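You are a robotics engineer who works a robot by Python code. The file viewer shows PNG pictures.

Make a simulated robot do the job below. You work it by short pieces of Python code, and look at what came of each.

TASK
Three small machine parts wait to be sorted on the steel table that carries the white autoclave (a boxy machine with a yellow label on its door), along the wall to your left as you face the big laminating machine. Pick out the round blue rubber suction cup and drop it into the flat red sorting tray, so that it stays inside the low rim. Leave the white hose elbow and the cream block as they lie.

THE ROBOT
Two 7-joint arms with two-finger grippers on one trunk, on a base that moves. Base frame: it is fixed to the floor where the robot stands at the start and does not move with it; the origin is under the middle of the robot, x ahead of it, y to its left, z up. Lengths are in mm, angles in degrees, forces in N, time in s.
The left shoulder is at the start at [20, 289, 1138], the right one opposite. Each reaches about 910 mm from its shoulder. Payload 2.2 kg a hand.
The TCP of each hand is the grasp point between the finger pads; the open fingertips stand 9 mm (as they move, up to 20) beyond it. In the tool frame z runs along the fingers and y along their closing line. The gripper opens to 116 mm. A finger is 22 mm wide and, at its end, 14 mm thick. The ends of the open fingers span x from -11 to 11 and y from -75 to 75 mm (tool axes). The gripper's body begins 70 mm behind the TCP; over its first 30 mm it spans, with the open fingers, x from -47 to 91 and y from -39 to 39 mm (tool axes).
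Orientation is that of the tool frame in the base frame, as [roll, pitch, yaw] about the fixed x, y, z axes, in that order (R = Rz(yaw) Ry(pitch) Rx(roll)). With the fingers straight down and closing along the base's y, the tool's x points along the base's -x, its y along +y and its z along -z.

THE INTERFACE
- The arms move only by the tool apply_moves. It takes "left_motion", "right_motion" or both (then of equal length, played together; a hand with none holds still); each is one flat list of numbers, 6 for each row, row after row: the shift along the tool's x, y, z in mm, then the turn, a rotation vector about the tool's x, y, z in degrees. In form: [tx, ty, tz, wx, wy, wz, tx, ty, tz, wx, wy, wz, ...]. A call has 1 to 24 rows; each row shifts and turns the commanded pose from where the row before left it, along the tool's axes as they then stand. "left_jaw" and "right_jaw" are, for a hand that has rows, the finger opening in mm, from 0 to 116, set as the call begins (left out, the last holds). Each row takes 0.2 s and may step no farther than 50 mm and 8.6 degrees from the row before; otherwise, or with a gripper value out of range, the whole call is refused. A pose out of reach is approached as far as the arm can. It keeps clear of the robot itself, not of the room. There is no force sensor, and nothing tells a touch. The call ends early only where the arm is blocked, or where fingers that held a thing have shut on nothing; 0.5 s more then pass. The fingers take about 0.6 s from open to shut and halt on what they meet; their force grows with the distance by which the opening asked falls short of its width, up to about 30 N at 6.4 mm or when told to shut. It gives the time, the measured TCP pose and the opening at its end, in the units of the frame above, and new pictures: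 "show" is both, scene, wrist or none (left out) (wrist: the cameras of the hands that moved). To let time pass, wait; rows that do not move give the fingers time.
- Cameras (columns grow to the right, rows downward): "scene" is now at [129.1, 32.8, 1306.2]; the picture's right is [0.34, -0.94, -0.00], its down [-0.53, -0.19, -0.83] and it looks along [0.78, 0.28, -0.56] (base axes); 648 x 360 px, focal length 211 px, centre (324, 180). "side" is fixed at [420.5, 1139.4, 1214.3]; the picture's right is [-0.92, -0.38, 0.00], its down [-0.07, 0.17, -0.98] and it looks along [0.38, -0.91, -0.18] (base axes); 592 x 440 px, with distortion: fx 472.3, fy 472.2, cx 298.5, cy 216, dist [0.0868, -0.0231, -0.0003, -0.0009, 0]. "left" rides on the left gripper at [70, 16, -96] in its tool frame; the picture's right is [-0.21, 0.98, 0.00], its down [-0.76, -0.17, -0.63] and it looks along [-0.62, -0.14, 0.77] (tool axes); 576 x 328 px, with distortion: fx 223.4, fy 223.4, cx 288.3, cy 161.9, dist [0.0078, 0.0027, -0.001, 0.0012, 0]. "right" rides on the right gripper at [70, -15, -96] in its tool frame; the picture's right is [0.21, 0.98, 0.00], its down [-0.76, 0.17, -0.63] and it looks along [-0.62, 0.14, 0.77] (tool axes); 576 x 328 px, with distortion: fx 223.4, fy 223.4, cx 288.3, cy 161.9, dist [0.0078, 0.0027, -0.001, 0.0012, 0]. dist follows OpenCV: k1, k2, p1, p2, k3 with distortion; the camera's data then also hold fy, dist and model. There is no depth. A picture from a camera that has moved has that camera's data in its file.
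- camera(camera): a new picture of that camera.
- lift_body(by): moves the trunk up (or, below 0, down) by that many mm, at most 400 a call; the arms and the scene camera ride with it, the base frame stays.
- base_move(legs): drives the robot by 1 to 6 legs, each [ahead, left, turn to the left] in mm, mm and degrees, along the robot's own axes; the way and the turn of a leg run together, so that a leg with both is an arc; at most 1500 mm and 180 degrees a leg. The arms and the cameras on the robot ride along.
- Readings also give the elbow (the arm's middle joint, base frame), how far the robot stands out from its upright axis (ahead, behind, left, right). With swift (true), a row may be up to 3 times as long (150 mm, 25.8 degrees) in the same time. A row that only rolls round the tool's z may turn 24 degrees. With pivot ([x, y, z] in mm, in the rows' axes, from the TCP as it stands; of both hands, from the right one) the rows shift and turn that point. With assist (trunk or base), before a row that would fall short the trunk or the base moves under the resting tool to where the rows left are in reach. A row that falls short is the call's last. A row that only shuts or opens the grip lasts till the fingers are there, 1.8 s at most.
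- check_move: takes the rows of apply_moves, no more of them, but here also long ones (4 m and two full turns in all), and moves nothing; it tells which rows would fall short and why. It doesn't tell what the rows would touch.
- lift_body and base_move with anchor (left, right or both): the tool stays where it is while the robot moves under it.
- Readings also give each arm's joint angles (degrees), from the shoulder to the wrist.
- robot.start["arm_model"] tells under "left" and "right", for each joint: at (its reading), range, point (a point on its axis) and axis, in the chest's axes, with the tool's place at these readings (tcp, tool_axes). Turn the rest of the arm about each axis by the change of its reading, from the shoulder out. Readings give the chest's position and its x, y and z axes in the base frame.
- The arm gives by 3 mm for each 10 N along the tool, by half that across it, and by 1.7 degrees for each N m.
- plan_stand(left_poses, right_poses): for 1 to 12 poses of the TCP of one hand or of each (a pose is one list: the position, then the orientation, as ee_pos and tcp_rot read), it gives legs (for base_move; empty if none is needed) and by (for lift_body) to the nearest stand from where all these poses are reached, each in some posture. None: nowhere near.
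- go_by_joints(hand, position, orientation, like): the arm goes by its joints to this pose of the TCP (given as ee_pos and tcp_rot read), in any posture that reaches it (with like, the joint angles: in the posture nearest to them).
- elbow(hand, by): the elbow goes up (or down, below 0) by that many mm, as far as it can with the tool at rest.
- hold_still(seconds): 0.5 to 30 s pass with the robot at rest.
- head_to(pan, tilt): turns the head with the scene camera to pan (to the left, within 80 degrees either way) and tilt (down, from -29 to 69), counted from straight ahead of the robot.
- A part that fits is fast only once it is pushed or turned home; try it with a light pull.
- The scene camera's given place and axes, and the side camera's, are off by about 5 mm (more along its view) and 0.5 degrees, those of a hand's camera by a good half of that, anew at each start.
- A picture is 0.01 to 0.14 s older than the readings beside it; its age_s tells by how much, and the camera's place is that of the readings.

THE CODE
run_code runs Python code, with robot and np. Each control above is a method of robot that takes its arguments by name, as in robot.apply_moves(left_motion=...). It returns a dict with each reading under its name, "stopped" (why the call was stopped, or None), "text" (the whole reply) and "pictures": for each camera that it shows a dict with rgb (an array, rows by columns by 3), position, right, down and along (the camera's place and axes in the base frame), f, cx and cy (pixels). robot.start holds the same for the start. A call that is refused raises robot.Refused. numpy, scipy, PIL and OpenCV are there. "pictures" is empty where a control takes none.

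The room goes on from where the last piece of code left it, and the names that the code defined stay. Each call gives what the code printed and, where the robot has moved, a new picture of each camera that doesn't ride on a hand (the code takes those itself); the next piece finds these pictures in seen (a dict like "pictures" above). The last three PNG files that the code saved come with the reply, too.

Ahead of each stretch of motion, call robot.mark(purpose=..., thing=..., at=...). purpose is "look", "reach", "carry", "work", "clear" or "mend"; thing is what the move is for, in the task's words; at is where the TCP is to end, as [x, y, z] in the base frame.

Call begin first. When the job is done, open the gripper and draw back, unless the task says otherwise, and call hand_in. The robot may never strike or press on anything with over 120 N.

Request:
begin()

```text
The code runs in /workdir/runs/start0.
clock: 0.0
left_ee_pos: [426.1, 375.8, 1176.0]
left_tcp_rot: [179.9, -0.1, 180.0]
left_opening: 114.4
left_joint angles: [169.9, -2.3, -15.6, 104.3, 5.4, -66.6, -17.1]
left_elbow: [113.2, 281.6, 1489.9]
right_ee_pos: [474.5, 1.8, 1150.9]
right_tcp_rot: [-179.8, -0.1, -180.0]
right_opening: 114.2
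right_joint angles: [126.3, 6.8, 76.1, 79.4, 126.8, 89.1, -112.2]
right_elbow: [320.7, -301.6, 1347.8]
trunk travel left (down, up): [-281.0, 209.0]
robot x, y, heading: [1.5, -1.4, -0.2]
stands out: [525.0, 274.0, 451.0, 372.0]
chest position: [5.1, 1.2, 1136.1]
chest axes: [[1.0, 0.0, -0.0037], [0.0, 1.0, -0.0013], [0.0037, 0.0013, 1.0]]
head pan, tilt: [19.9, 34.1]
at 0 s; pictures: scene, side
```

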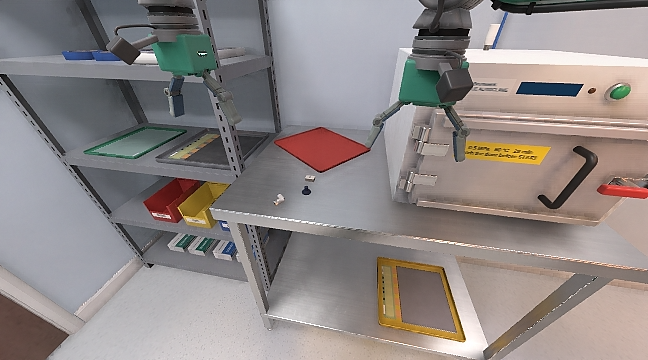

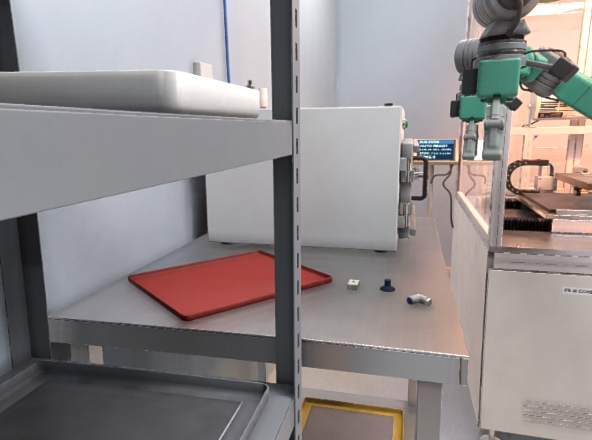

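```python
from PIL import Image
import cv2
print(robot.start.keys())
P=robot.start['pictures']
for k,v in P.items(): print(k,{a:b for a,b in v.items() if a!='rgb'})
def crop(p,box,s,name):
    im=Image.fromarray(p['rgb']).crop(box); im=im.resize((im.width*s,im.height*s),Image.BICUBIC); im.save(name)
crop(P['scene'],(250,110,390,220),8,'a.png')
crop(P['side'],(320,250,460,330),8,'b.png')
L=robot.camera(camera='left')['pictures']['left']
print({a:b for a,b in L.items() if a!='rgb'})
crop(L,(0,0,576,328),2,'c.png')
print(robot.start['arm_model'])
```

```text
dict_keys(['stopped', 'text', 'clock', 'left_ee_pos', 'left_tcp_rot', 'left_opening', 'left_joint angles', 'left_elbow', 'right_ee_pos', 'right_tcp_rot', 'right_opening', 'right_joint angles', 'right_elbow', 'trunk travel left (down, up)', 'robot x, y, heading', 'stands out', 'chest position', 'chest axes', 'head pan, tilt', 'pictures', 'arm_model'])
scene {'position': array([ 129.1,   32.8, 1306.2]), 'right': array([ 3.411e-01, -9.400e-01, -1.000e-04]), 'down': array([-0.5303, -0.1923, -0.8257]), 'along': array([ 0.7762,  0.2817, -0.5641]), 'f': 211.2, 'cx': 324.0, 'cy': 180.0, 'age_s': 0.021}
right {'position': array([ 405. ,  -13.8, 1247.7]), 'right': array([-0.214 ,  0.9768, -0.0018]), 'down': array([0.7567, 0.1669, 0.632 ]), 'along': array([ 0.6176,  0.1339, -0.775 ]), 'f': 223.4, 'cx': 288.3, 'cy': 161.9, 'fy': 223.4, 'dist': array([ 0.0078,  0.0027, -0.001 ,  0.0012,  0.    ]), 'model': 'radial', 'age_s': 0.034}
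left {'position': array([ 356.3,  390.5, 1272.3]), 'right': array([ 0.2146,  0.9767, -0.002 ]), 'down': array([ 0.7571, -0.165 ,  0.6323]), 'along': array([ 0.6172, -0.1372, -0.7748]), 'f': 223.4, 'cx': 288.3, 'cy': 161.9, 'fy': 223.4, 'dist': array([ 0.0078,  0.0027, -0.001 ,  0.0012,  0.    ]), 'model': 'radial', 'age_s': 0.03}
side {'position': array([ 420.5, 1139.4, 1214.3]), 'right': array([-0.9235, -0.3836,  0.    ]), 'down': array([-0.0704,  0.1695, -0.983 ]), 'along': array([ 0.3771, -0.9078, -0.1835]), 'f': 472.3, 'cx': 298.5, 'cy': 216.0, 'fy': 472.2, 'dist': array([ 0.0868, -0.0231, -0.0003, -0.0009,  0.    ]), 'model': 'radial', 'age_s': 0.021}
{'position': array([ 356.3,  390.5, 1272.3]), 'right': array([ 0.2146,  0.9767, -0.002 ]), 'down': array([ 0.7571, -0.165 ,  0.6323]), 'along': array([ 0.6172, -0.1372, -0.7748]), 'f': 223.4, 'cx': 288.3, 'cy': 161.9, 'fy': 223.4, 'dist': array([ 0.0078,  0.0027, -0.001 ,  0.0012,  0.    ]), 'model': 'radial', 'age_s': 0.03}
{'left': {'at': [169.91, -2.34, -15.59, 104.25, 5.38, -66.57, -17.13], 'range': [[-66.0, 170.0], [-23.0, 147.0], [-147.0, 147.0], [2.0, 144.0], [-164.0, 164.0], [-115.0, 115.0], [-172.0, 172.0]], 'point': [[15.8, 214.2, 1.4], [15.8, 287.1, 1.5], [34.5, 282.5, 108.9], [107.9, 280.2, 354.9], [214.9, 310.2, 341.5], [415.9, 372.0, 252.0], [416.2, 372.1, 197.0]], 'axis': [[0.0, -1.0, -0.0013], [-0.9852, -0.0002, 0.1715], [-0.1713, 0.042, -0.9843], [-0.2581, 0.9623, 0.086], [-0.8793, -0.2709, 0.3916], [0.2945, -0.9557, 0.0003], [-0.0064, -0.0017, 1.0]], 'slides': [False, False, False, False, False, False, False], 'tcp': [417.2, 372.4, 44.4], 'tool_axes': [[-1.0, 0.0, -0.0064], [0.0, 1.0, 0.0017], [0.0064, 0.0017, -1.0]]}, 'right': {'at': [126.29, 6.82, 76.11, 79.35, 126.79, 89.09, -112.25], 'range': [[-66.0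, 170.0], [-23.0, 147.0], [-147.0, 147.0], [2.0, 144.0], [-164.0, 164.0], [-115.0, 115.0], [-172.0, 172.0]], 'point': [[15.8, -217.1, 0.8], [15.8, -290.0, 0.7], [102.9, -303.1, 65.2], [313.7, -303.3, 211.8], [377.6, -213.1, 229.4], [464.1, -1.6, 226.7], [464.5, -1.6, 171.7]], 'axis': [[0.0, -1.0, -0.0013], [0.5949, 0.001, -0.8038], [0.7982, -0.1194, 0.5905], [-0.5546, 0.2373, 0.7976], [0.3788, 0.9254, -0.012], [-0.9255, 0.3787, -0.0054], [0.0064, 0.0015, -1.0]], 'slides': [False, False, False, False, False, False, False], 'tcp': [465.4, -1.3, 19.0], 'tool_axes': [[-1.0, 0.0001, -0.0064], [0.0001, 1.0, 0.0015], [0.0064, 0.0015, -1.0]]}}
at 0 s; pictures: a.png, b.png, c.png
```

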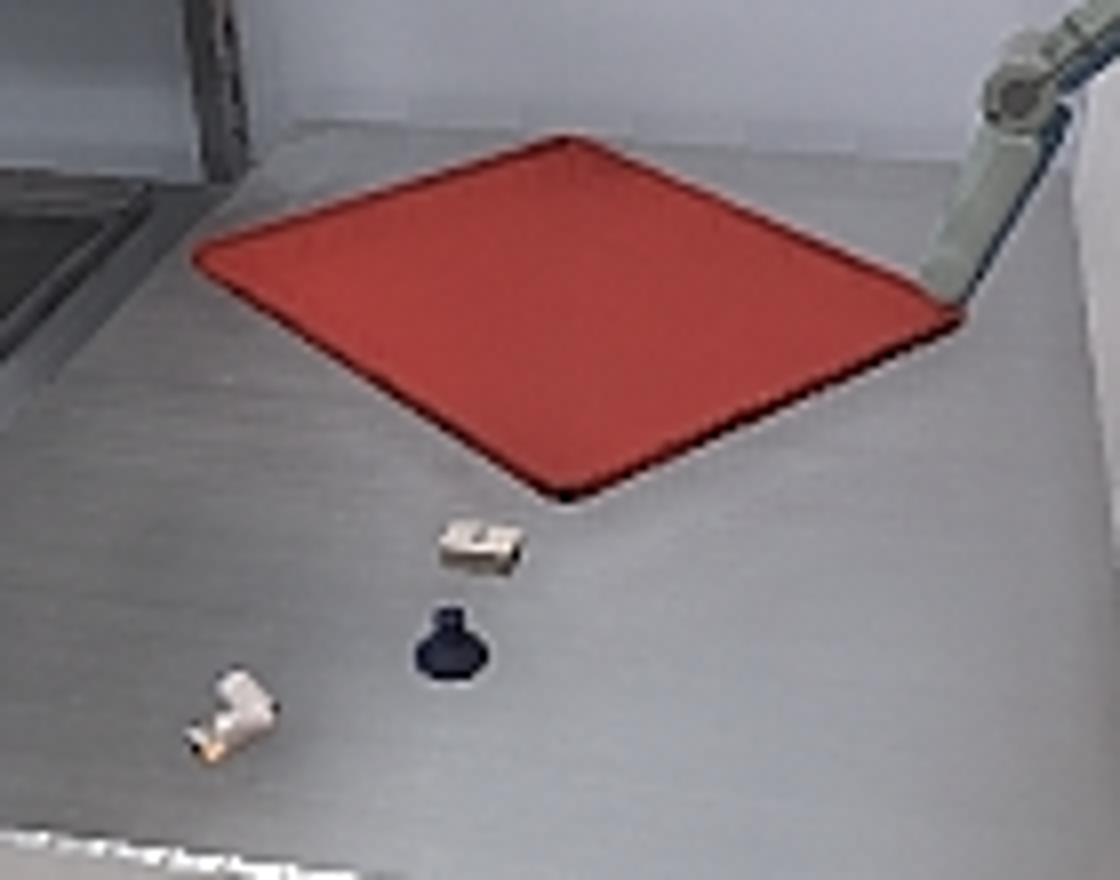

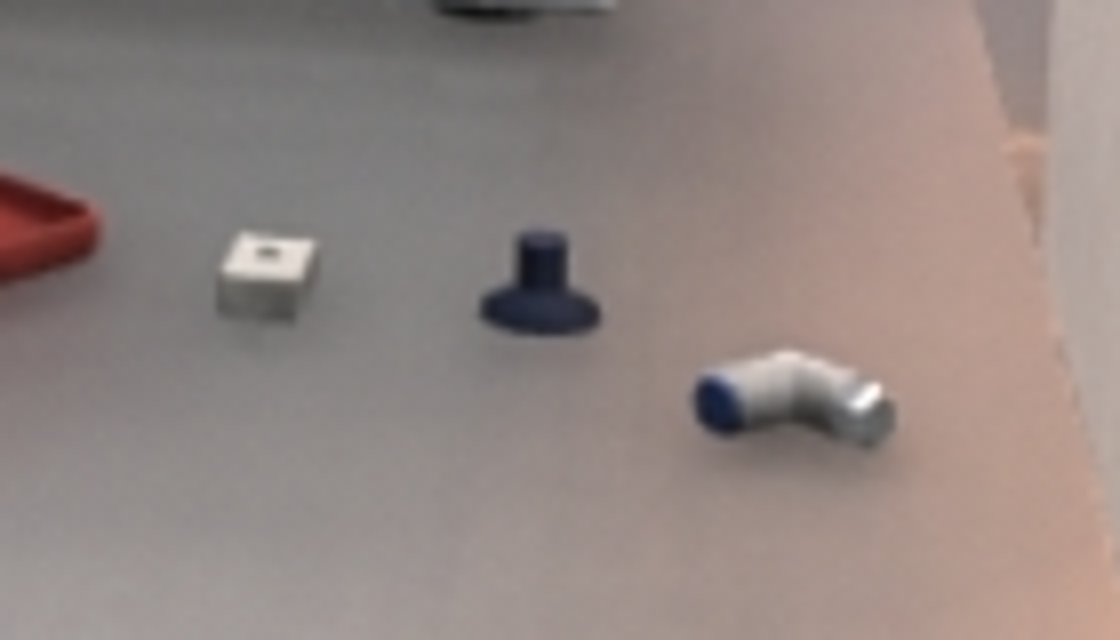

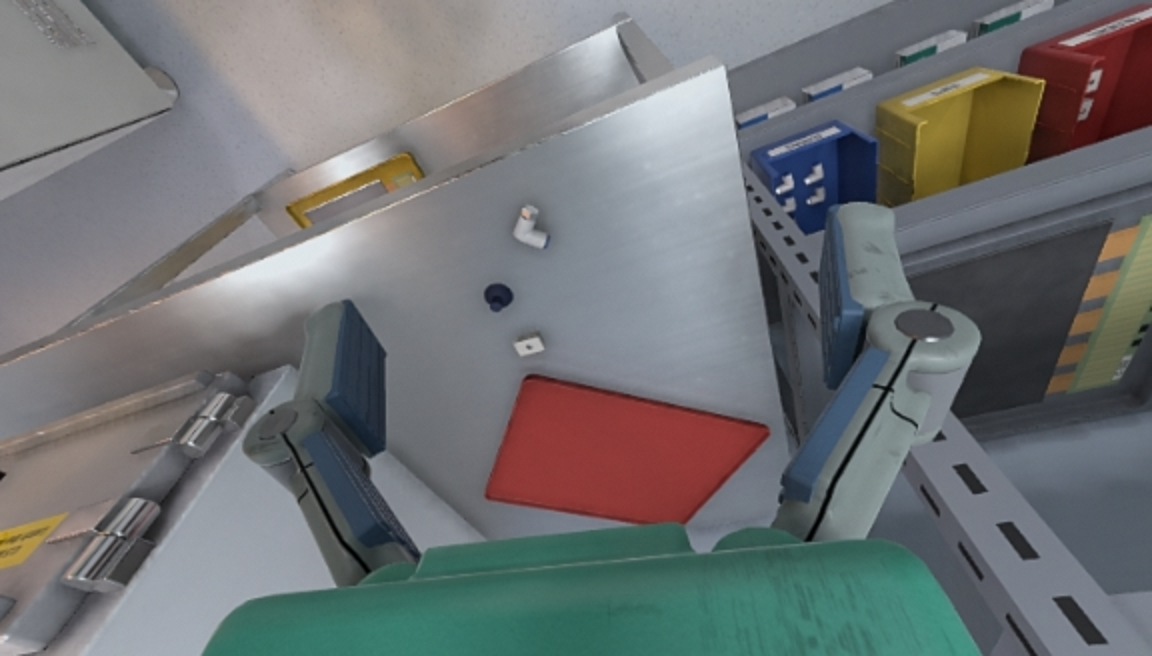

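```python
def ray(p,u,v):
    K=np.array([[p['f'],0,p['cx']],[0,p.get('fy',p['f']),p['cy']],[0,0,1.]])
    x,y=cv2.undistortPoints(np.array([[[u,v]]],float),K,np.array(p.get('dist',np.zeros(5)),float))[0,0]
    d=p['along']+x*p['right']+y*p['down']; return np.array(p['position']),d/np.linalg.norm(d)
def tri(*obs):
    A=np.zeros((3,3));b=np.zeros(3);R=[ray(*o) for o in obs]
    for o,d in R:
        M=np.eye(3)-np.outer(d,d);A+=M;b+=M@o
    X=np.linalg.solve(A,b)
    return X.round(1),[round(float(np.linalg.norm(np.cross(X-o,d))),1) for o,d in R]
def onz(p,u,v,z):
    o,d=ray(p,u,v); return (o+d*(z-o[2])/d[2]).round(1)
def proj(p,X):
    d=np.array(X,float)-p['position']; c=np.array([d@p['right'],d@p['down'],d@p['along']])
    K=np.array([[p['f'],0,p['cx']],[0,p.get('fy',p['f']),p['cy']],[0,0,1.]])
    return cv2.projectPoints(c[None],np.zeros(3),np.zeros(3),K,np.array(p.get('dist',np.zeros(5)),float))[0][0,0]
S,D=P['scene'],P['side']
s=lambda x,y:(S,250+x/8-.5,110+y/8-.5)
d=lambda x,y:(D,320+x/8-.5,250+y/8-.5)
l=lambda x,y:(L,x/2-.5,y/2-.5)
print('cup base',tri(s(452,655),d(541,312),l(498,296)))
print('cup top',tri(s(449,613),d(542,238),l(496,304)))
print('block',tri(s(481,538),d(268,253),l(529,346)))
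print('elbow metal',tri(s(205,745),d(868,415),l(529,211)))
print('tray near',tri(s(566,493),d(97,212),l(528,377)))
print('tray left',tri(s(193,258),(D,185,317),l(768,428)))
print('tray right',tri(s(962,314),(D,256,251),l(486,496)))
print('tray far',tri(s(566,136),(D,128,276)))
print('table corner',tri((S,209,207),(D,468,357),l(724,65)))
crop(L,(220,90,300,190),9,'c.png')
R0=P['right']; crop(R0,(0,0,576,328),2,'a.png')
crop(S,(0,0,648,360),2,'b.png')
```

```text
cup base (array([596.7, 259.3, 907.9]), [3.2, 3.0, 4.5])
cup top (array([596. , 260.1, 926.5]), [3.9, 3.6, 6.0])
block (array([660.6, 274. , 918.3]), [3.5, 3.1, 5.3])
elbow metal (array([512.5, 316.6, 914.3]), [3.0, 3.1, 4.2])
tray near (array([710.5, 256.5, 915.4]), [2.5, 3.5, 5.4])
tray left (array([868.7, 534.7, 912.6]), [7.0, 2.5, 7.5])
tray right (array([952.2, 122.8, 911.5]), [5.2, 4.9, 9.0])
tray far (array([1103. ,  407.4,  919. ]), [4.6, 4.6])
table corner (array([438.5, 484.3, 905.9]), [5.4, 3.3, 5.3])
at 0 s; pictures: c.png, a.png, b.png
```

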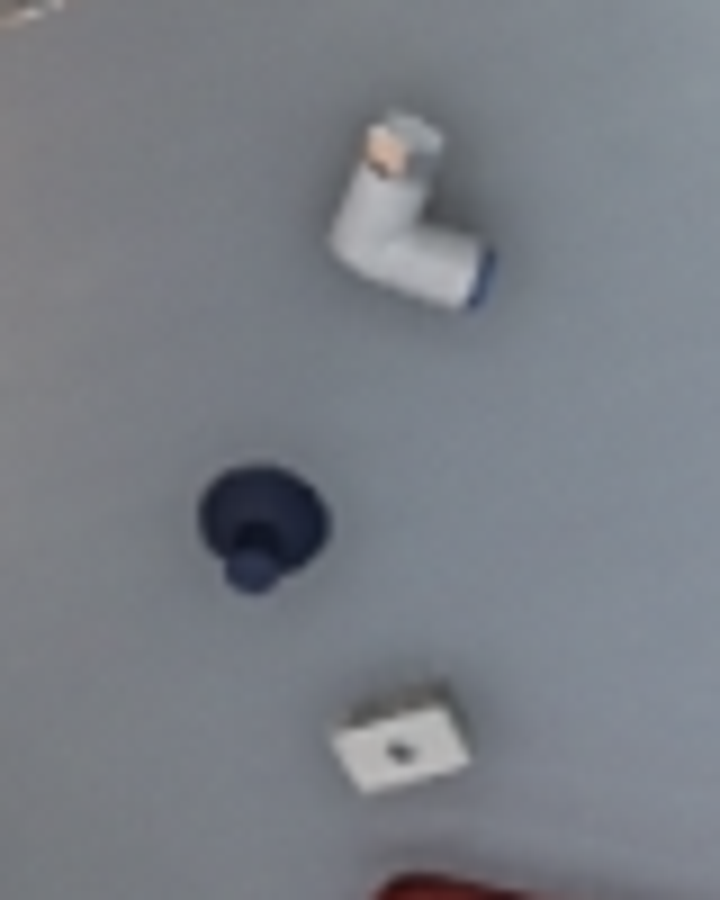

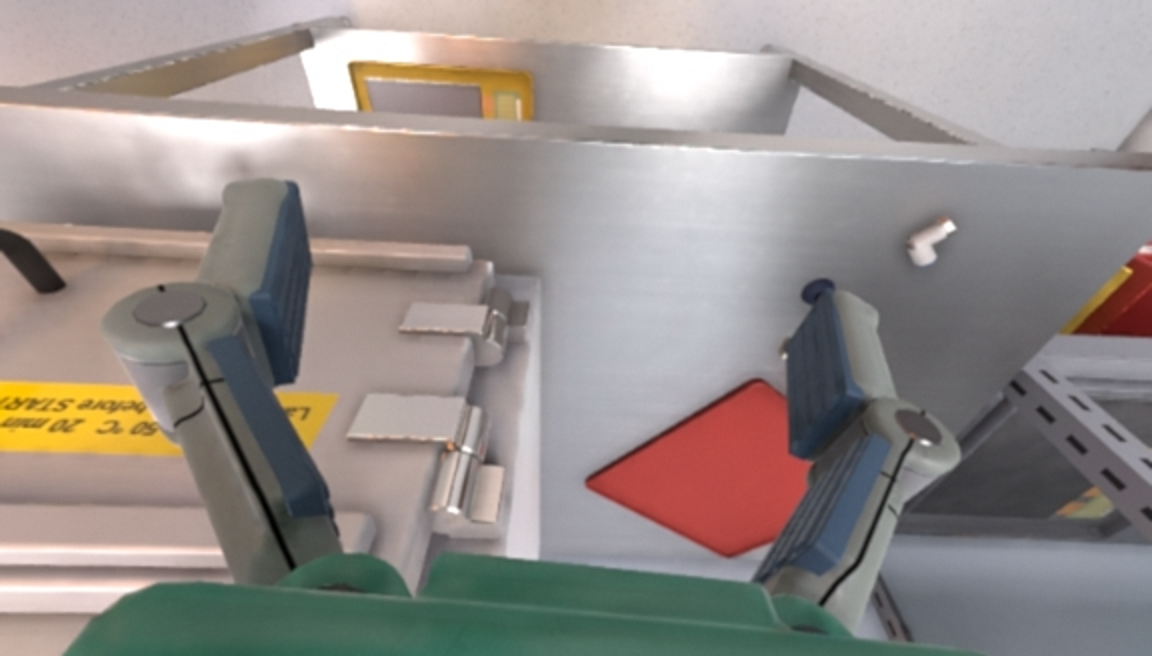

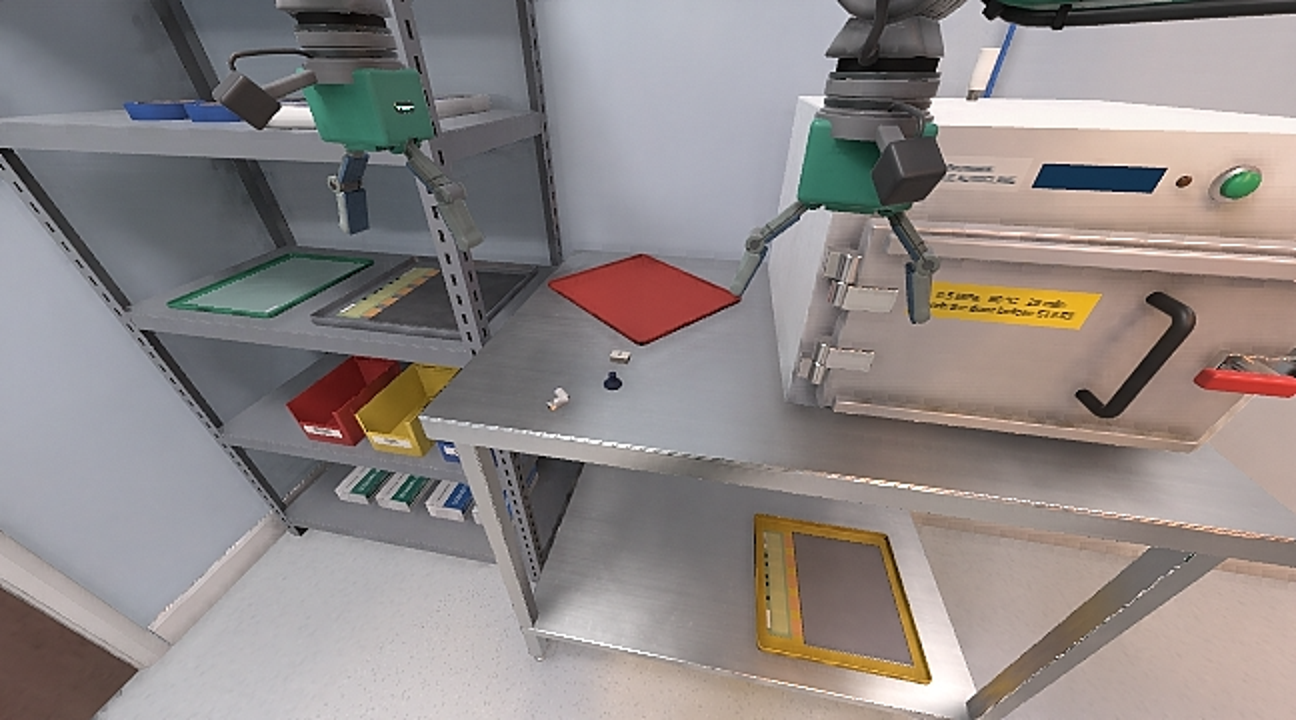

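```python
from scipy.spatial.transform import Rotation as Ro, Slerp
print('post',tri((S,240,174),(D,298,365)), onz(S,240,174,880))
print('autoclave front-left',onz(S,392,201,915),onz(S,384,132,915))
def Rt(t,yaw=0):
    t=np.radians(t)
    M=np.array([[-np.cos(t),0,-np.sin(t)],[0,1,0],[np.sin(t),0,-np.cos(t)]]).T
    return Ro.from_euler('z',yaw,degrees=True)*Ro.from_matrix(M)
def pose(r): return np.array(r['left_ee_pos'],float),Ro.from_euler('xyz',r['left_tcp_rot'],degrees=True)
def rows(p,R,ps,Rs):
    out=[]
    for q,Q in zip(ps,Rs):
        out+=list(R.inv().apply(q-p))+list((R.inv()*Q).as_rotvec(degrees=True)); p,R=q,Q
    return [float(x) for x in out]
def bez(ctrl,u):
    c=[np.array(x,float) for x in ctrl]
    while len(c)>1: c=[a+(b-a)*u for a,b in zip(c,c[1:])]
    return c[0]
def path(p,R,ctrl,R1,n):
    us=[(1-np.cos(np.pi*(i+1)/n))/2 for i in range(n)]
    sl=Slerp([0,1],Ro.concatenate([R,R1]))
    return rows(p,R,[bez([p]+ctrl,u) for u in us],[sl(min(u,1)) for u in us])
p0,Rr0=pose(robot.start)
Rg=Rt(15)
g=np.array([596,260,915.])-20*Rg.apply([0,0,1])
pre=g-65*Rg.apply([0,0,1])
print(g,pre)
for tgt,t in [((800,290,945),30),((810,290,945),35),((825,295,945),35)]:
    m=rows(p0,Rr0,[pre,g,g+[0,0,70],np.array(tgt)+[-20,0,50],np.array(tgt,float)],[Rg,Rg,Rg,Rt(t),Rt(t)])
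    print(tgt,t,robot.check_move(left_motion=m)['text'])
```

```text
post (array([657.7, 561.2, 877.5]), [5.6, 5.6]) [646.  553.9 880. ]
autoclave front-left [633.5   8.5 915. ] [1161.6   93.4  915. ]
[590.8236191  260.         934.31851653] [574.00038117 260.         997.10369523]
(800, 290, 945) 30 every row is in reach
(810, 290, 945) 35 every row is in reach
(825, 295, 945) 35 every row is in reach
at 0 s; pictures: scene, side
```

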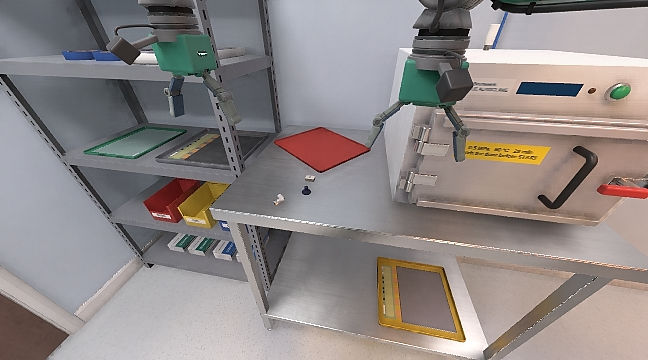

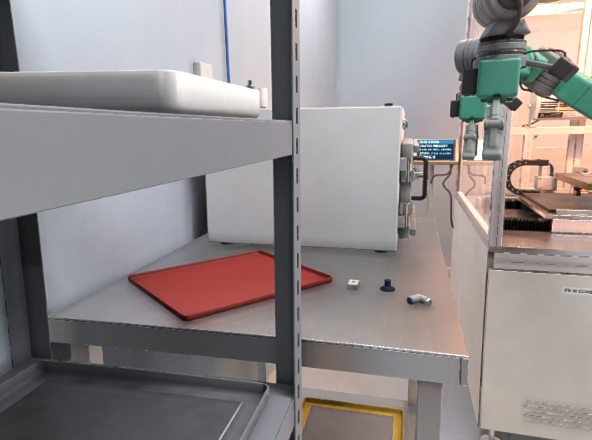

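```python
zg=Rg.apply([0,0,1])
pre=g-50*zg
m=path(p0,Rr0,[pre-90*zg,pre],Rg,11)
print(np.linalg.norm(np.array(m).reshape(-1,6)[:,:3],axis=1).round(0))
print(robot.check_move(left_motion=m)['text'])
robot.mark(purpose='reach',thing='blue rubber suction cup',at=[float(x) for x in g])
r=robot.apply_moves(left_motion=m,left_jaw=40,show='both')
print(r['text'])
L1=robot.camera(camera='left')['pictures']['left']
crop(L1,(0,0,576,328),2,'c.png')
```

```text
[ 8. 23. 35. 41. 42. 39. 33. 26. 18. 11.  4.]
every row is in reach
clock: 3.3
left_ee_pos: [578.0, 257.3, 986.8]
left_tcp_rot: [179.9, 15.0, -179.9]
left_opening: 37.9
left_joint angles: [143.2, -8.7, -3.1, 99.3, 15.5, -29.4, -8.5]
left_elbow: [260.7, 232.9, 1406.7]
right_ee_pos: [473.9, 1.2, 1152.1]
right_tcp_rot: [-179.8, -0.1, -180.0]
right_opening: 114.2
right_joint angles: [126.4, 6.8, 76.2, 79.5, 126.9, 89.1, -112.1]
right_elbow: [317.9, -300.4, 1346.9]
left joints allow a turn about the tool's z of: [220.0, -50.0]
trunk travel left (down, up): [-281.0, 209.0]
robot x, y, heading: [1.5, -1.4, -0.2]
stands out: [601.0, 274.0, 355.0, 373.0]
chest position: [4.7, -0.3, 1137.0]
chest axes: [[1.0, 0.0, -0.0043], [0.0, 1.0, -0.0006], [0.0043, 0.0006, 1.0]]
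head pan, tilt: [19.9, 34.1]
at 3 s; pictures: scene, side, c.png
```

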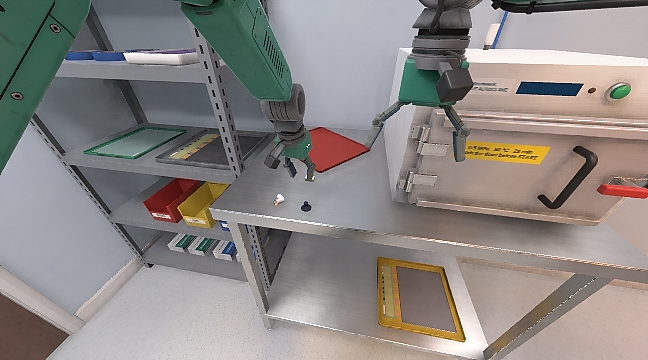

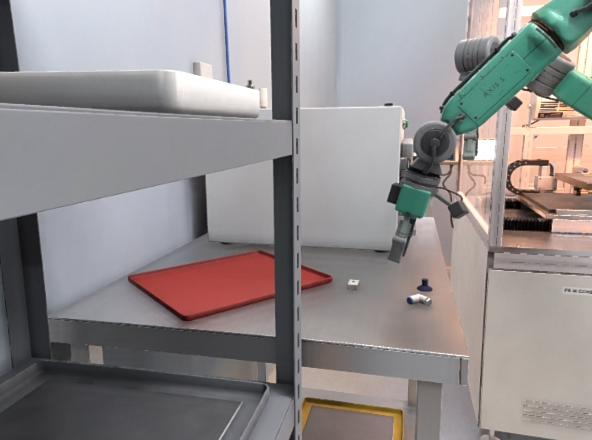

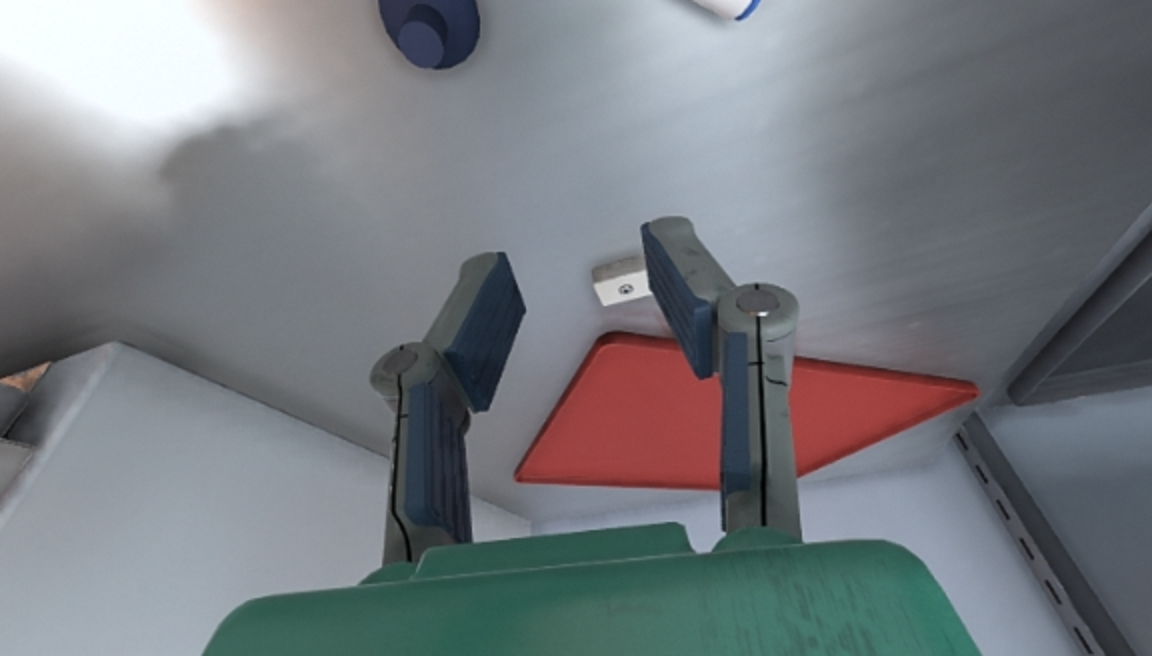

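```python
S1=robot.camera(camera='scene')['pictures']['scene'];D1=robot.camera(camera='side')['pictures']['side']
rr=robot.camera(camera='left');L2=rr['pictures']['left'];print(rr['text'])
crop(S1,(250,130,350,230),8,'a.png')
crop(D1,(340,230,450,320),8,'b.png')
crop(L2,(160,0,400,170),5,'c.png')
print({a:b for a,b in L2.items() if a!='rgb'})
```

```text
taken
{'position': array([ 484.1,  272.6, 1060. ]), 'right': array([0.2044, 0.9771, 0.0585]), 'down': array([ 0.5663, -0.1668,  0.8071]), 'along': array([ 0.7984, -0.1318, -0.5875]), 'f': 223.4, 'cx': 288.3, 'cy': 161.9, 'fy': 223.4, 'dist': array([ 0.0078,  0.0027, -0.001 ,  0.0012,  0.    ]), 'model': 'radial', 'age_s': 0.02}
at 3 s; pictures: a.png, b.png, c.png
```

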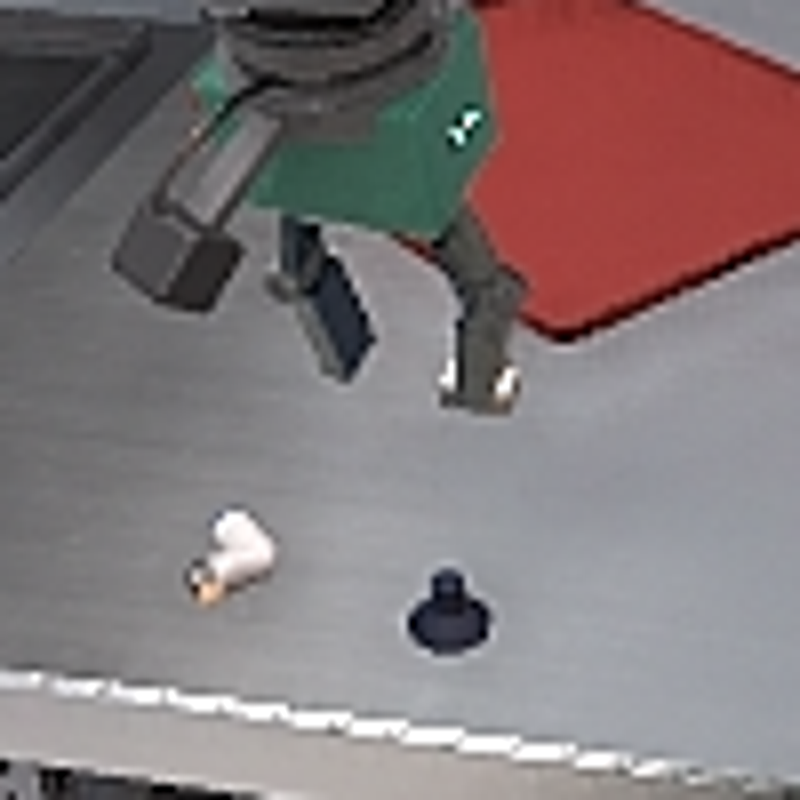

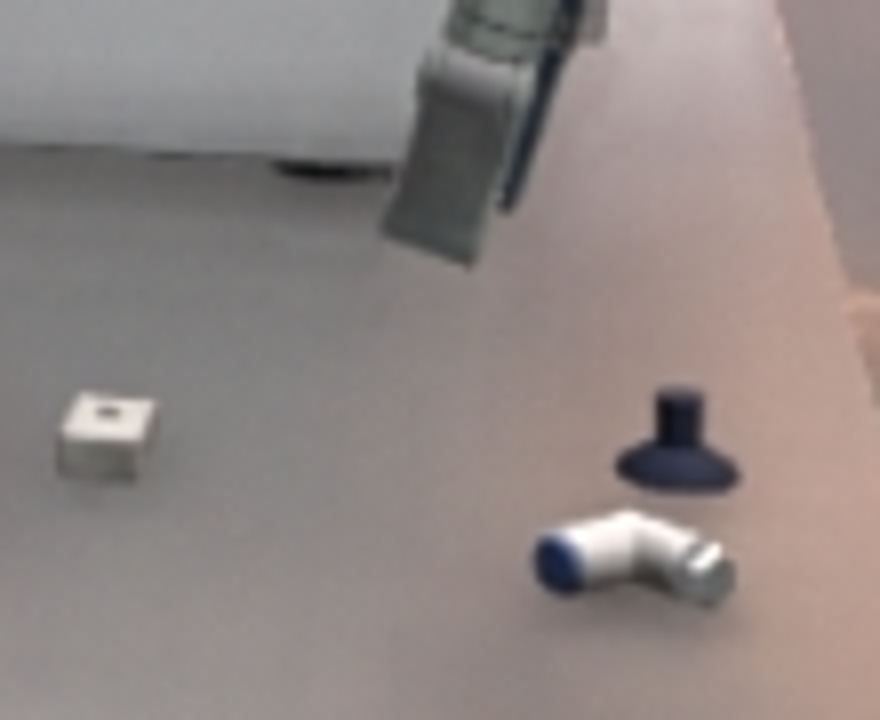

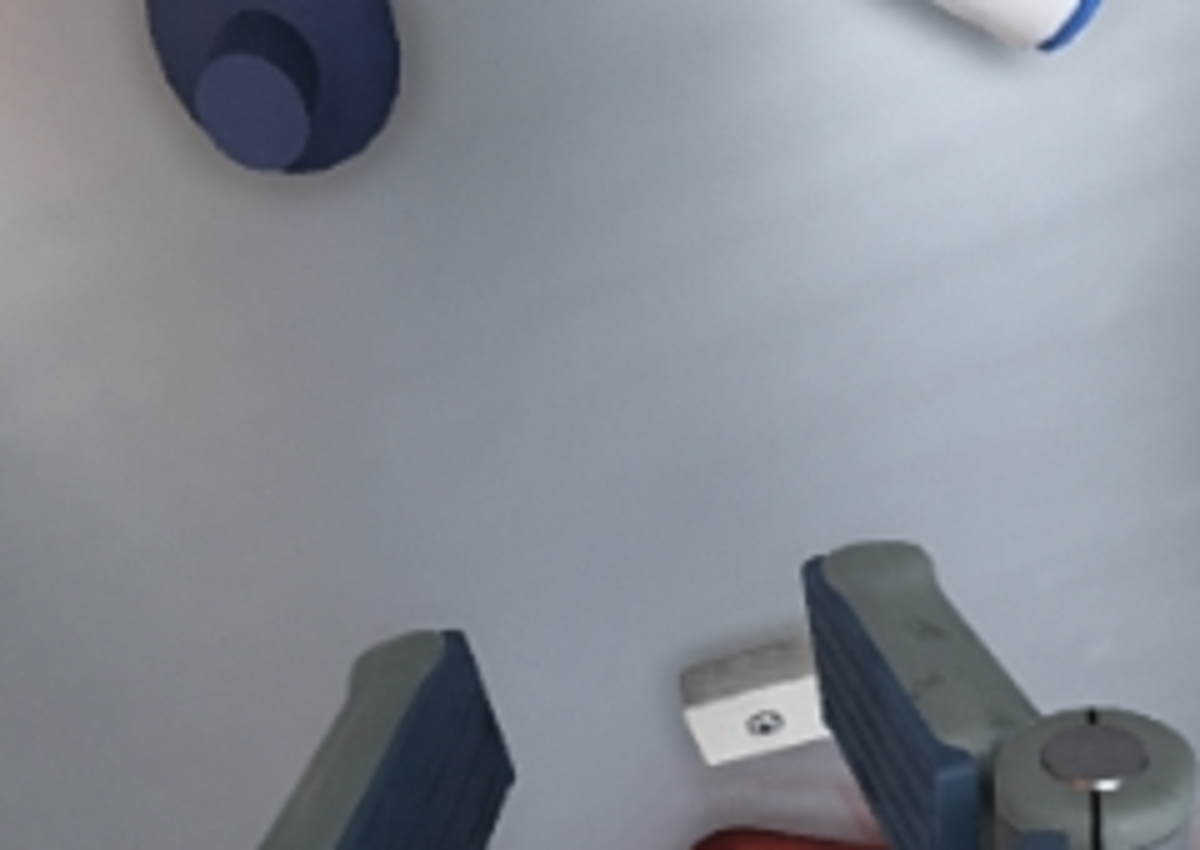

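```python
s1=lambda x,y:(S1,250+x/8-.5,130+y/8-.5)
d1=lambda x,y:(D1,340+x/8-.5,230+y/8-.5)
l2=lambda x,y:(L2,160+x/5-.5,y/5-.5)
l0=lambda x,y:(L,220+x/9-.5,90+y/9-.5)
print('top',tri(s1(449,577),d1(680,393),l2(252,111)))
print('top side+wrist',tri(d1(680,393),l2(252,111)))
print('top scene+wrist',tri(s1(449,577),l2(252,111)))
print('base',tri(s1(450,624),d1(678,471)))
print('block wrist-wrist',tri(l0(401,751),l2(765,723)), 'side+wrist',tri(d1(109,412),l2(765,723)))
p1,R1=pose(r)
tool=lambda X:R1.inv().apply(np.array(X)-p1).round(1)
# left (y+) finger outer corners
for nm,ob in [('outer near',(d1(471,267),l2(925,547))),]:
    X,e=tri(*ob);print(nm,X,e,tool(X))
# pad corners on plane tool y=+-19
for (x,y,yy) in [(461,631,-19),(515,775,-19),(803,566,19),(826,727,19)]:
    o,dd=ray(*l2(x,y));o=R1.inv().apply(o-p1);dd=R1.inv().apply(dd)
    print((o+dd*(yy-o[1])/dd[1]).round(1),'at z=20',(o+dd*(20-o[2])/dd[2]).round(1))
for z in (18,20,22):
    print(z,[((proj(D1,p1+R1.apply([x,y,z]))+.5-[340,230])*8).round(0) for x,y in [(11,33),(-11,33),(11,-19)]])
for z in (920,923,926,929):
    a=onz(*l2(195,100),z);b=onz(*l2(309,122),z);print(z,onz(*l2(252,111),z),np.linalg.norm(a-b))
```

```text
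top (array([531.5, 230.6, 927.5]), [2.1, 2.6, 3.5])
top side+wrist (array([532.1, 227.3, 924.4]), [2.3, 2.3])
top scene+wrist (array([527.2, 230. , 933.1]), [0.5, 0.5])
base (array([532.9, 233. , 907. ]), [0.4, 0.4])
block wrist-wrist (array([660.6, 269.5, 913.5]), [0.4, 0.4]) side+wrist (array([663.3, 269.5, 914. ]), [2.5, 2.5])
outer near [572.6 291.1 968.1] [1.7, 1.7] [10.  33.8 16.7]
[ 12.  -19.   18.5] at z=20 [ 11.2 -19.5  20. ]
[ -9.8 -19.   18.9] at z=20 [-10.6 -19.3  20. ]
[ 31.9  19.  -19.7] at z=20 [10.9 20.8 20. ]
[ 17.6  19.  -20.3] at z=20 [-11.7  20.8  20. ]
18 [array([479., 278.]), array([388., 244.]), array([520., 222.])]
20 [array([477., 286.]), array([385., 252.]), array([517., 230.])]
22 [array([474., 294.]), array([383., 260.]), array([515., 237.])]
920 [531.2 226.1 920. ] 12.185236969382268
923 [530.1 227.1 923. ] 12.001666550942025
926 [529.1 228.1 926. ] 11.686744627996292
929 [528.1 229.1 929. ] 11.331813623599714
at 3 s; pictures: none, as the robot has not moved
```

```python
print('elbow nearest',onz(*l0(331,243),908))
g=np.array([530.2,227.2,912.])-20*zg
ab=np.array([g[0]-6,g[1],p1[2]-3])
m=path(p1,R1,[ab,g-40*zg,g],Rg,9)
print(g,np.linalg.norm(np.array(m).reshape(-1,6)[:,:3],axis=1).round(0))
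print(robot.check_move(left_motion=m)['text'])
robot.mark(purpose='reach',thing='blue rubber suction cup',at=[float(x) for x in g])
r=robot.apply_moves(left_motion=m,show='both')
print(r['text'])
L3=robot.camera(camera='left')['pictures']['left'];D3=robot.camera(camera='side')['pictures']['side']
crop(L3,(200,60,400,200),6,'c.png');crop(D3,(370,230,480,320),8,'b.png')
```

```text
elbow nearest [530.9 292.2 908. ]
[525.0236191  227.2        931.31851653] [ 6. 15. 18. 16. 12. 12. 12.  9.  4.]
every row is in reach
clock: 5.6
left_ee_pos: [524.5, 227.5, 930.1]
left_tcp_rot: [-179.8, 15.1, 179.9]
left_opening: 37.9
left_joint angles: [142.5, -10.3, 1.9, 110.9, 17.5, -16.5, -7.5]
left_elbow: [263.0, 221.5, 1402.7]
right_ee_pos: [474.1, 1.1, 1152.0]
right_tcp_rot: [-179.8, -0.1, -180.0]
right_opening: 114.2
right_joint angles: [126.4, 6.8, 76.1, 79.5, 126.8, 89.1, -112.1]
right_elbow: [317.9, -300.4, 1346.9]
left joints allow a turn about the tool's z of: [240.0, -40.0]
trunk travel left (down, up): [-281.0, 209.0]
robot x, y, heading: [1.5, -1.4, -0.2]
stands out: [549.0, 274.0, 356.0, 373.0]
chest position: [4.8, -0.5, 1137.0]
chest axes: [[1.0, 0.0, -0.0044], [0.0, 1.0, -0.0005], [0.0044, 0.0005, 1.0]]
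head pan, tilt: [19.9, 34.1]
at 6 s; pictures: scene, side, c.png, b.png
```

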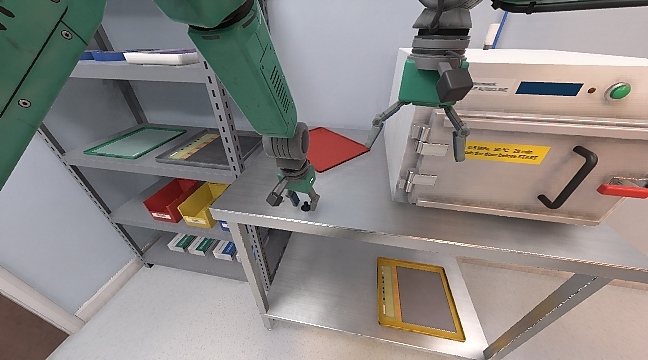

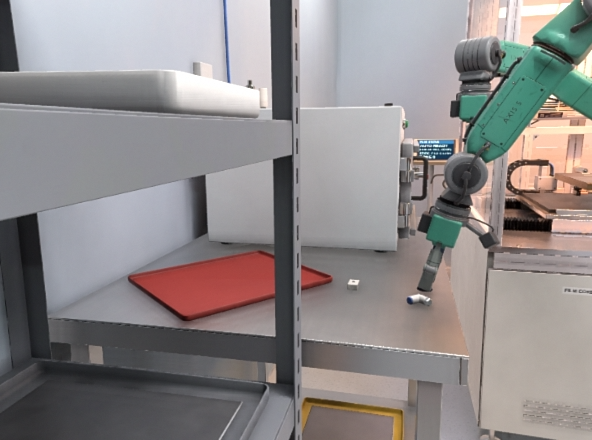

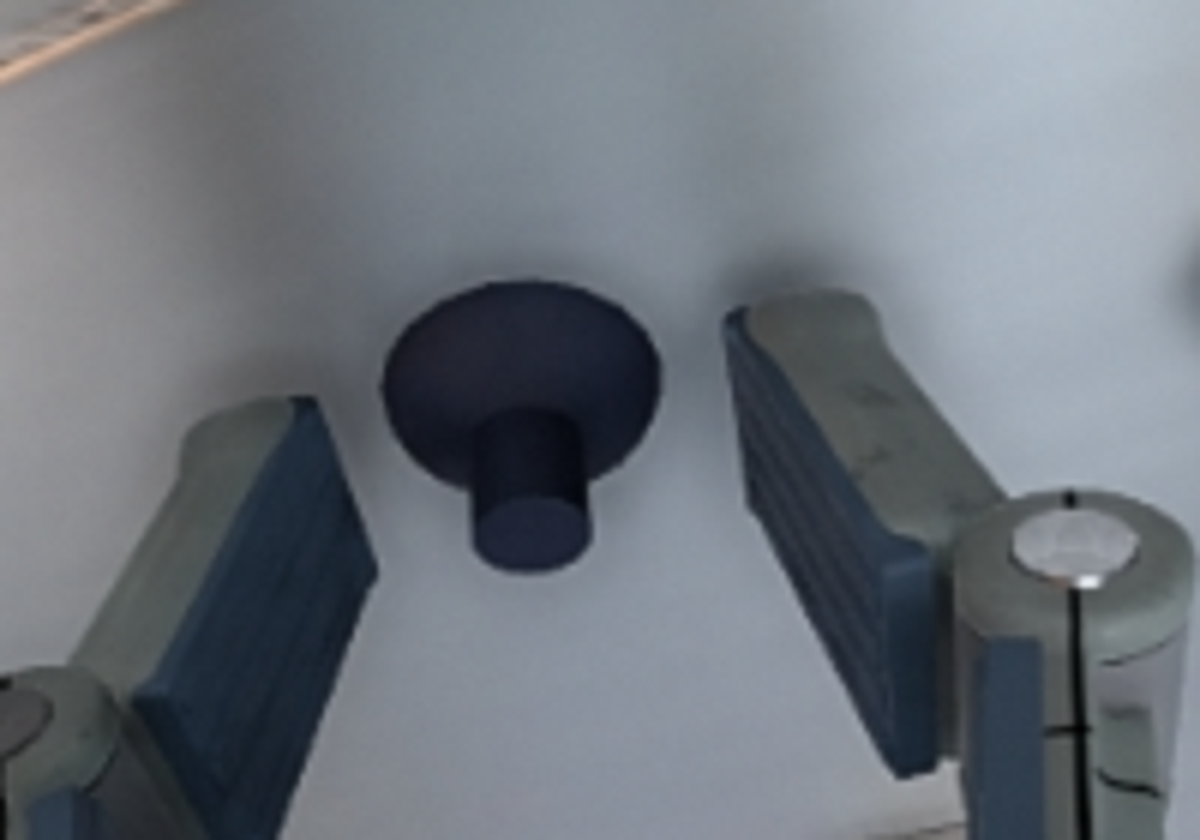

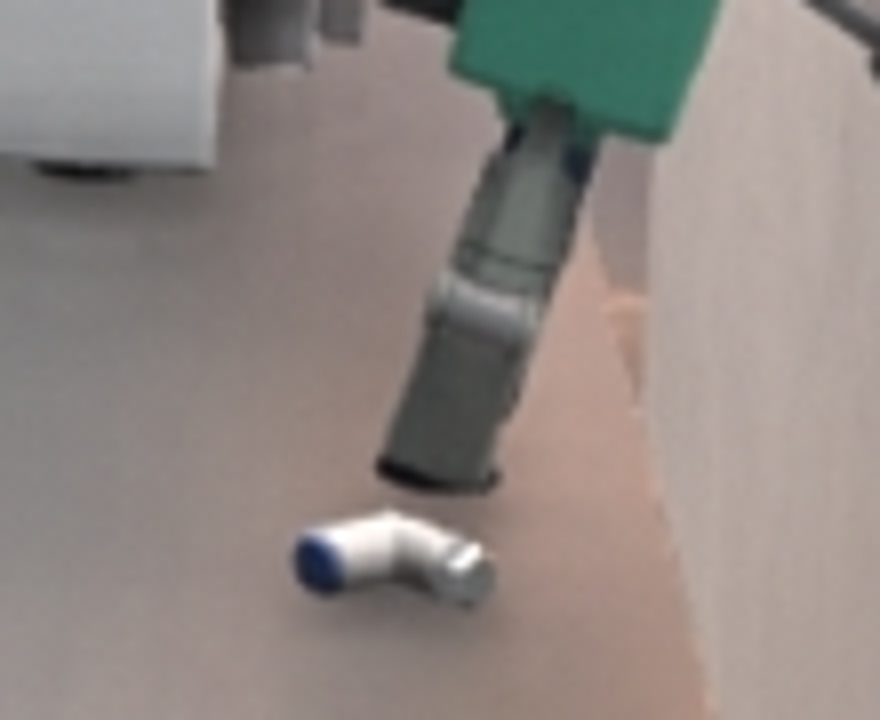

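```python
l3=lambda x,y:(L3,200+x/6-.5,60+y/6-.5)
p2,R2=pose(r)
X,e=tri(l2(252,111),l3(532,534));print(X,e,R2.inv().apply(X-p2))
for z in (899,901,903,905):
    print(z,onz(*l3(522,385),z),np.linalg.norm(onz(*l3(383,390),z)-onz(*l3(661,378),z)))
for tgt,t in [((800,290,940),25),((805,290,940),28),((810,292,940),30)]:
    m=rows(p2,R2,[p2+[0,0,70],np.array(tgt)+[-20,0,50],np.array(tgt,float)],[Rg,Rt(t),Rt(t)])
    print(tgt,t,robot.check_move(left_motion=m)['text'])
```

```text
[530.4 227.4 921.8] [0.7, 0.7] [-3.53426093 -0.0563646   9.5506975 ]
899 [532.6 227.6 899. ] 29.71211873966583
901 [530.6 228.  901. ] 29.084188144075803
903 [528.7 228.3 903. ] 28.59440504714164
905 [526.8 228.6 905. ] 27.966408421533156
(800, 290, 940) 25 every row is in reach
(805, 290, 940) 28 every row is in reach
(810, 292, 940) 30 every row is in reach
at 6 s; pictures: scene, side
```

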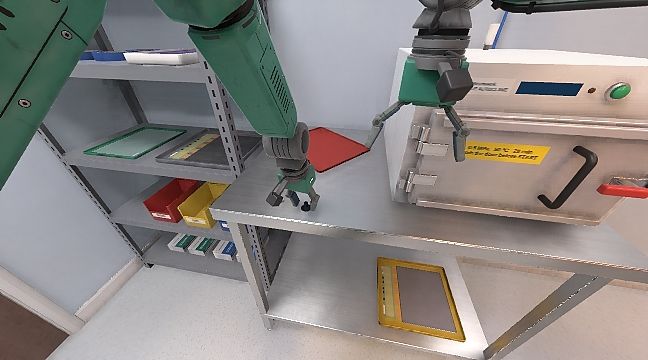

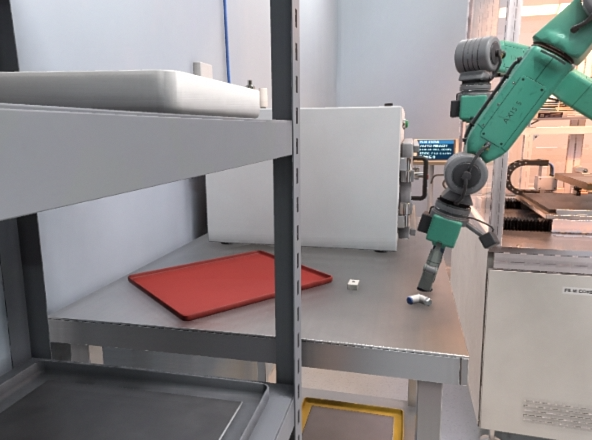

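```python
robot.mark(purpose='reach',thing='blue rubber suction cup',at=[float(x) for x in p2])
r=robot.apply_moves(left_motion=[0]*6,left_jaw=0,show='wrist')
print(r['left_ee_pos'],r['left_tcp_rot'],r['left_opening'],r['stopped'])
L4=r['pictures']['left'];crop(L4,(200,60,400,200),6,'c.png')
```

```text
[524.4, 228.6, 929.7] [-179.8, 15.1, 179.9] 10.3 None
at 7 s; pictures: scene, side, c.png
```

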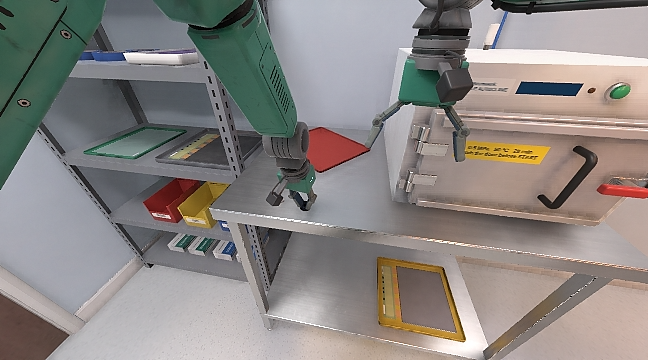

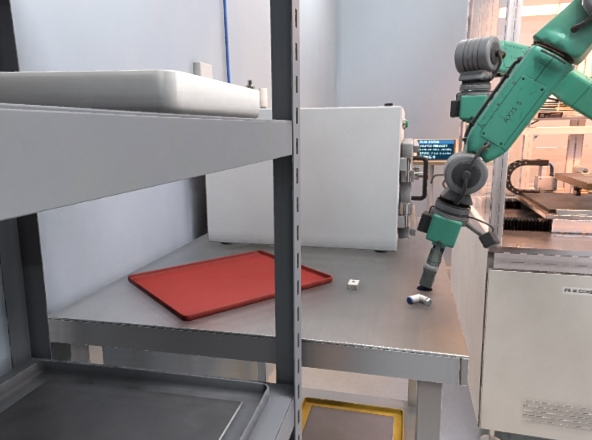

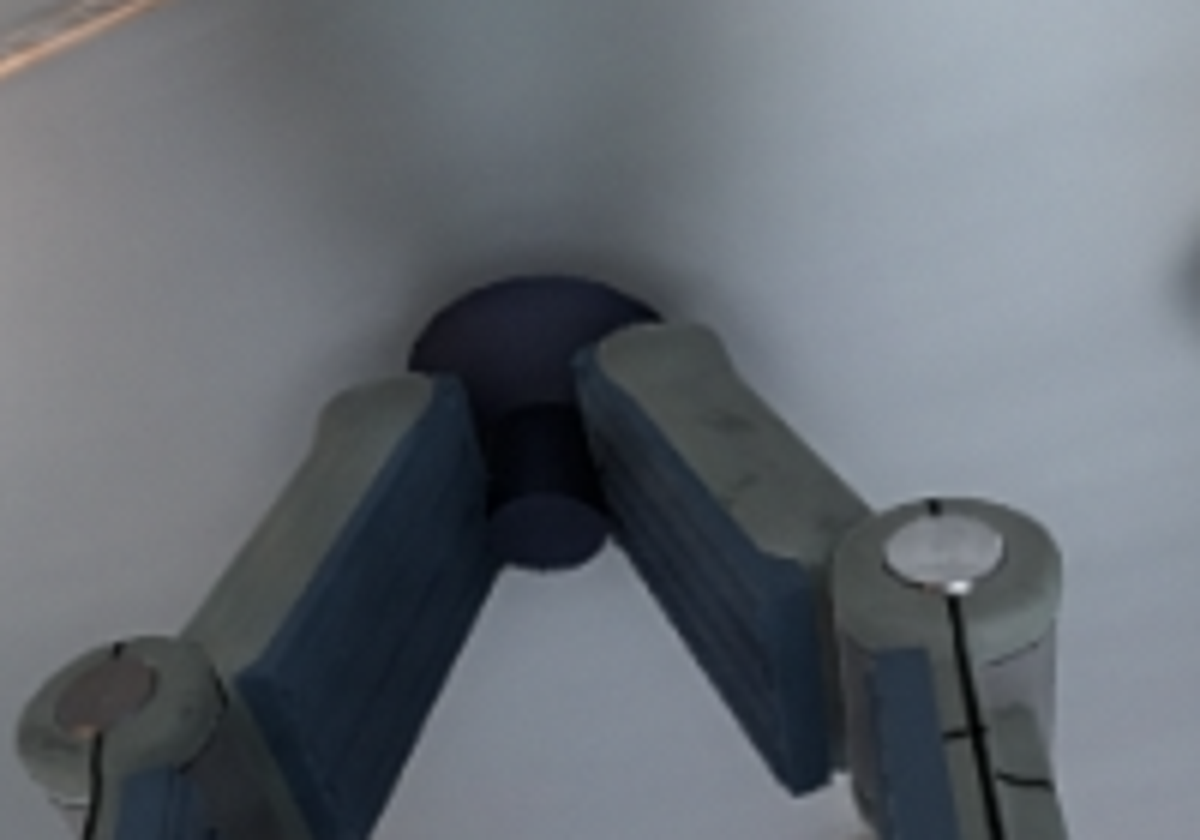

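```python
p3,R3=pose(r)
tg=np.array([800,288,939.])
m=path(p3,R3,[p3+[0,0,100],tg+[-15,0,100],tg],Rt(25),16)
print(np.linalg.norm(np.array(m).reshape(-1,6)[:,:3],axis=1).round(0))
c=robot.check_move(left_motion=m)['text'];print(c)
if 'every row is in reach' in c:
    robot.mark(purpose='carry',thing='blue rubber suction cup',at=[float(x) for x in tg])
    r=robot.apply_moves(left_motion=m,show='wrist')
    print(r['text'])
    L5=r['pictures']['left'];crop(L5,(0,0,576,328),2,'c.png')
    D5=robot.camera(camera='side')['pictures']['side'];crop(D5,(200,200,380,330),6,'b.png')
```

```text
[ 3.  8. 13. 18. 24. 30. 36. 40. 40. 37. 31. 25. 19. 13.  8.  3.]
every row is in reach
clock: 10.8
left_ee_pos: [801.3, 287.7, 939.4]
left_tcp_rot: [-179.9, 25.0, -179.7]
left_opening: 10.3
left_joint angles: [106.3, -3.2, -9.9, 35.4, 12.9, -46.2, -4.2]
left_elbow: [377.7, 273.8, 1212.0]
right_ee_pos: [474.1, 1.6, 1152.0]
right_tcp_rot: [-179.8, -0.1, -180.0]
right_opening: 114.2
right_joint angles: [126.5, 6.9, 76.2, 79.7, 126.9, 89.1, -112.0]
right_elbow: [319.6, -302.0, 1349.7]
left joints allow a turn about the tool's z of: [180.0, -180.0]
trunk travel left (down, up): [-281.0, 209.0]
robot x, y, heading: [1.5, -1.4, -0.2]
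stands out: [819.0, 274.0, 350.0, 373.0]
chest position: [4.6, 1.6, 1136.7]
chest axes: [[1.0, 0.0, -0.0053], [0.0, 1.0, -0.0009], [0.0053, 0.0009, 1.0]]
head pan, tilt: [19.9, 34.1]
at 11 s; pictures: scene, side, c.png, b.png
```

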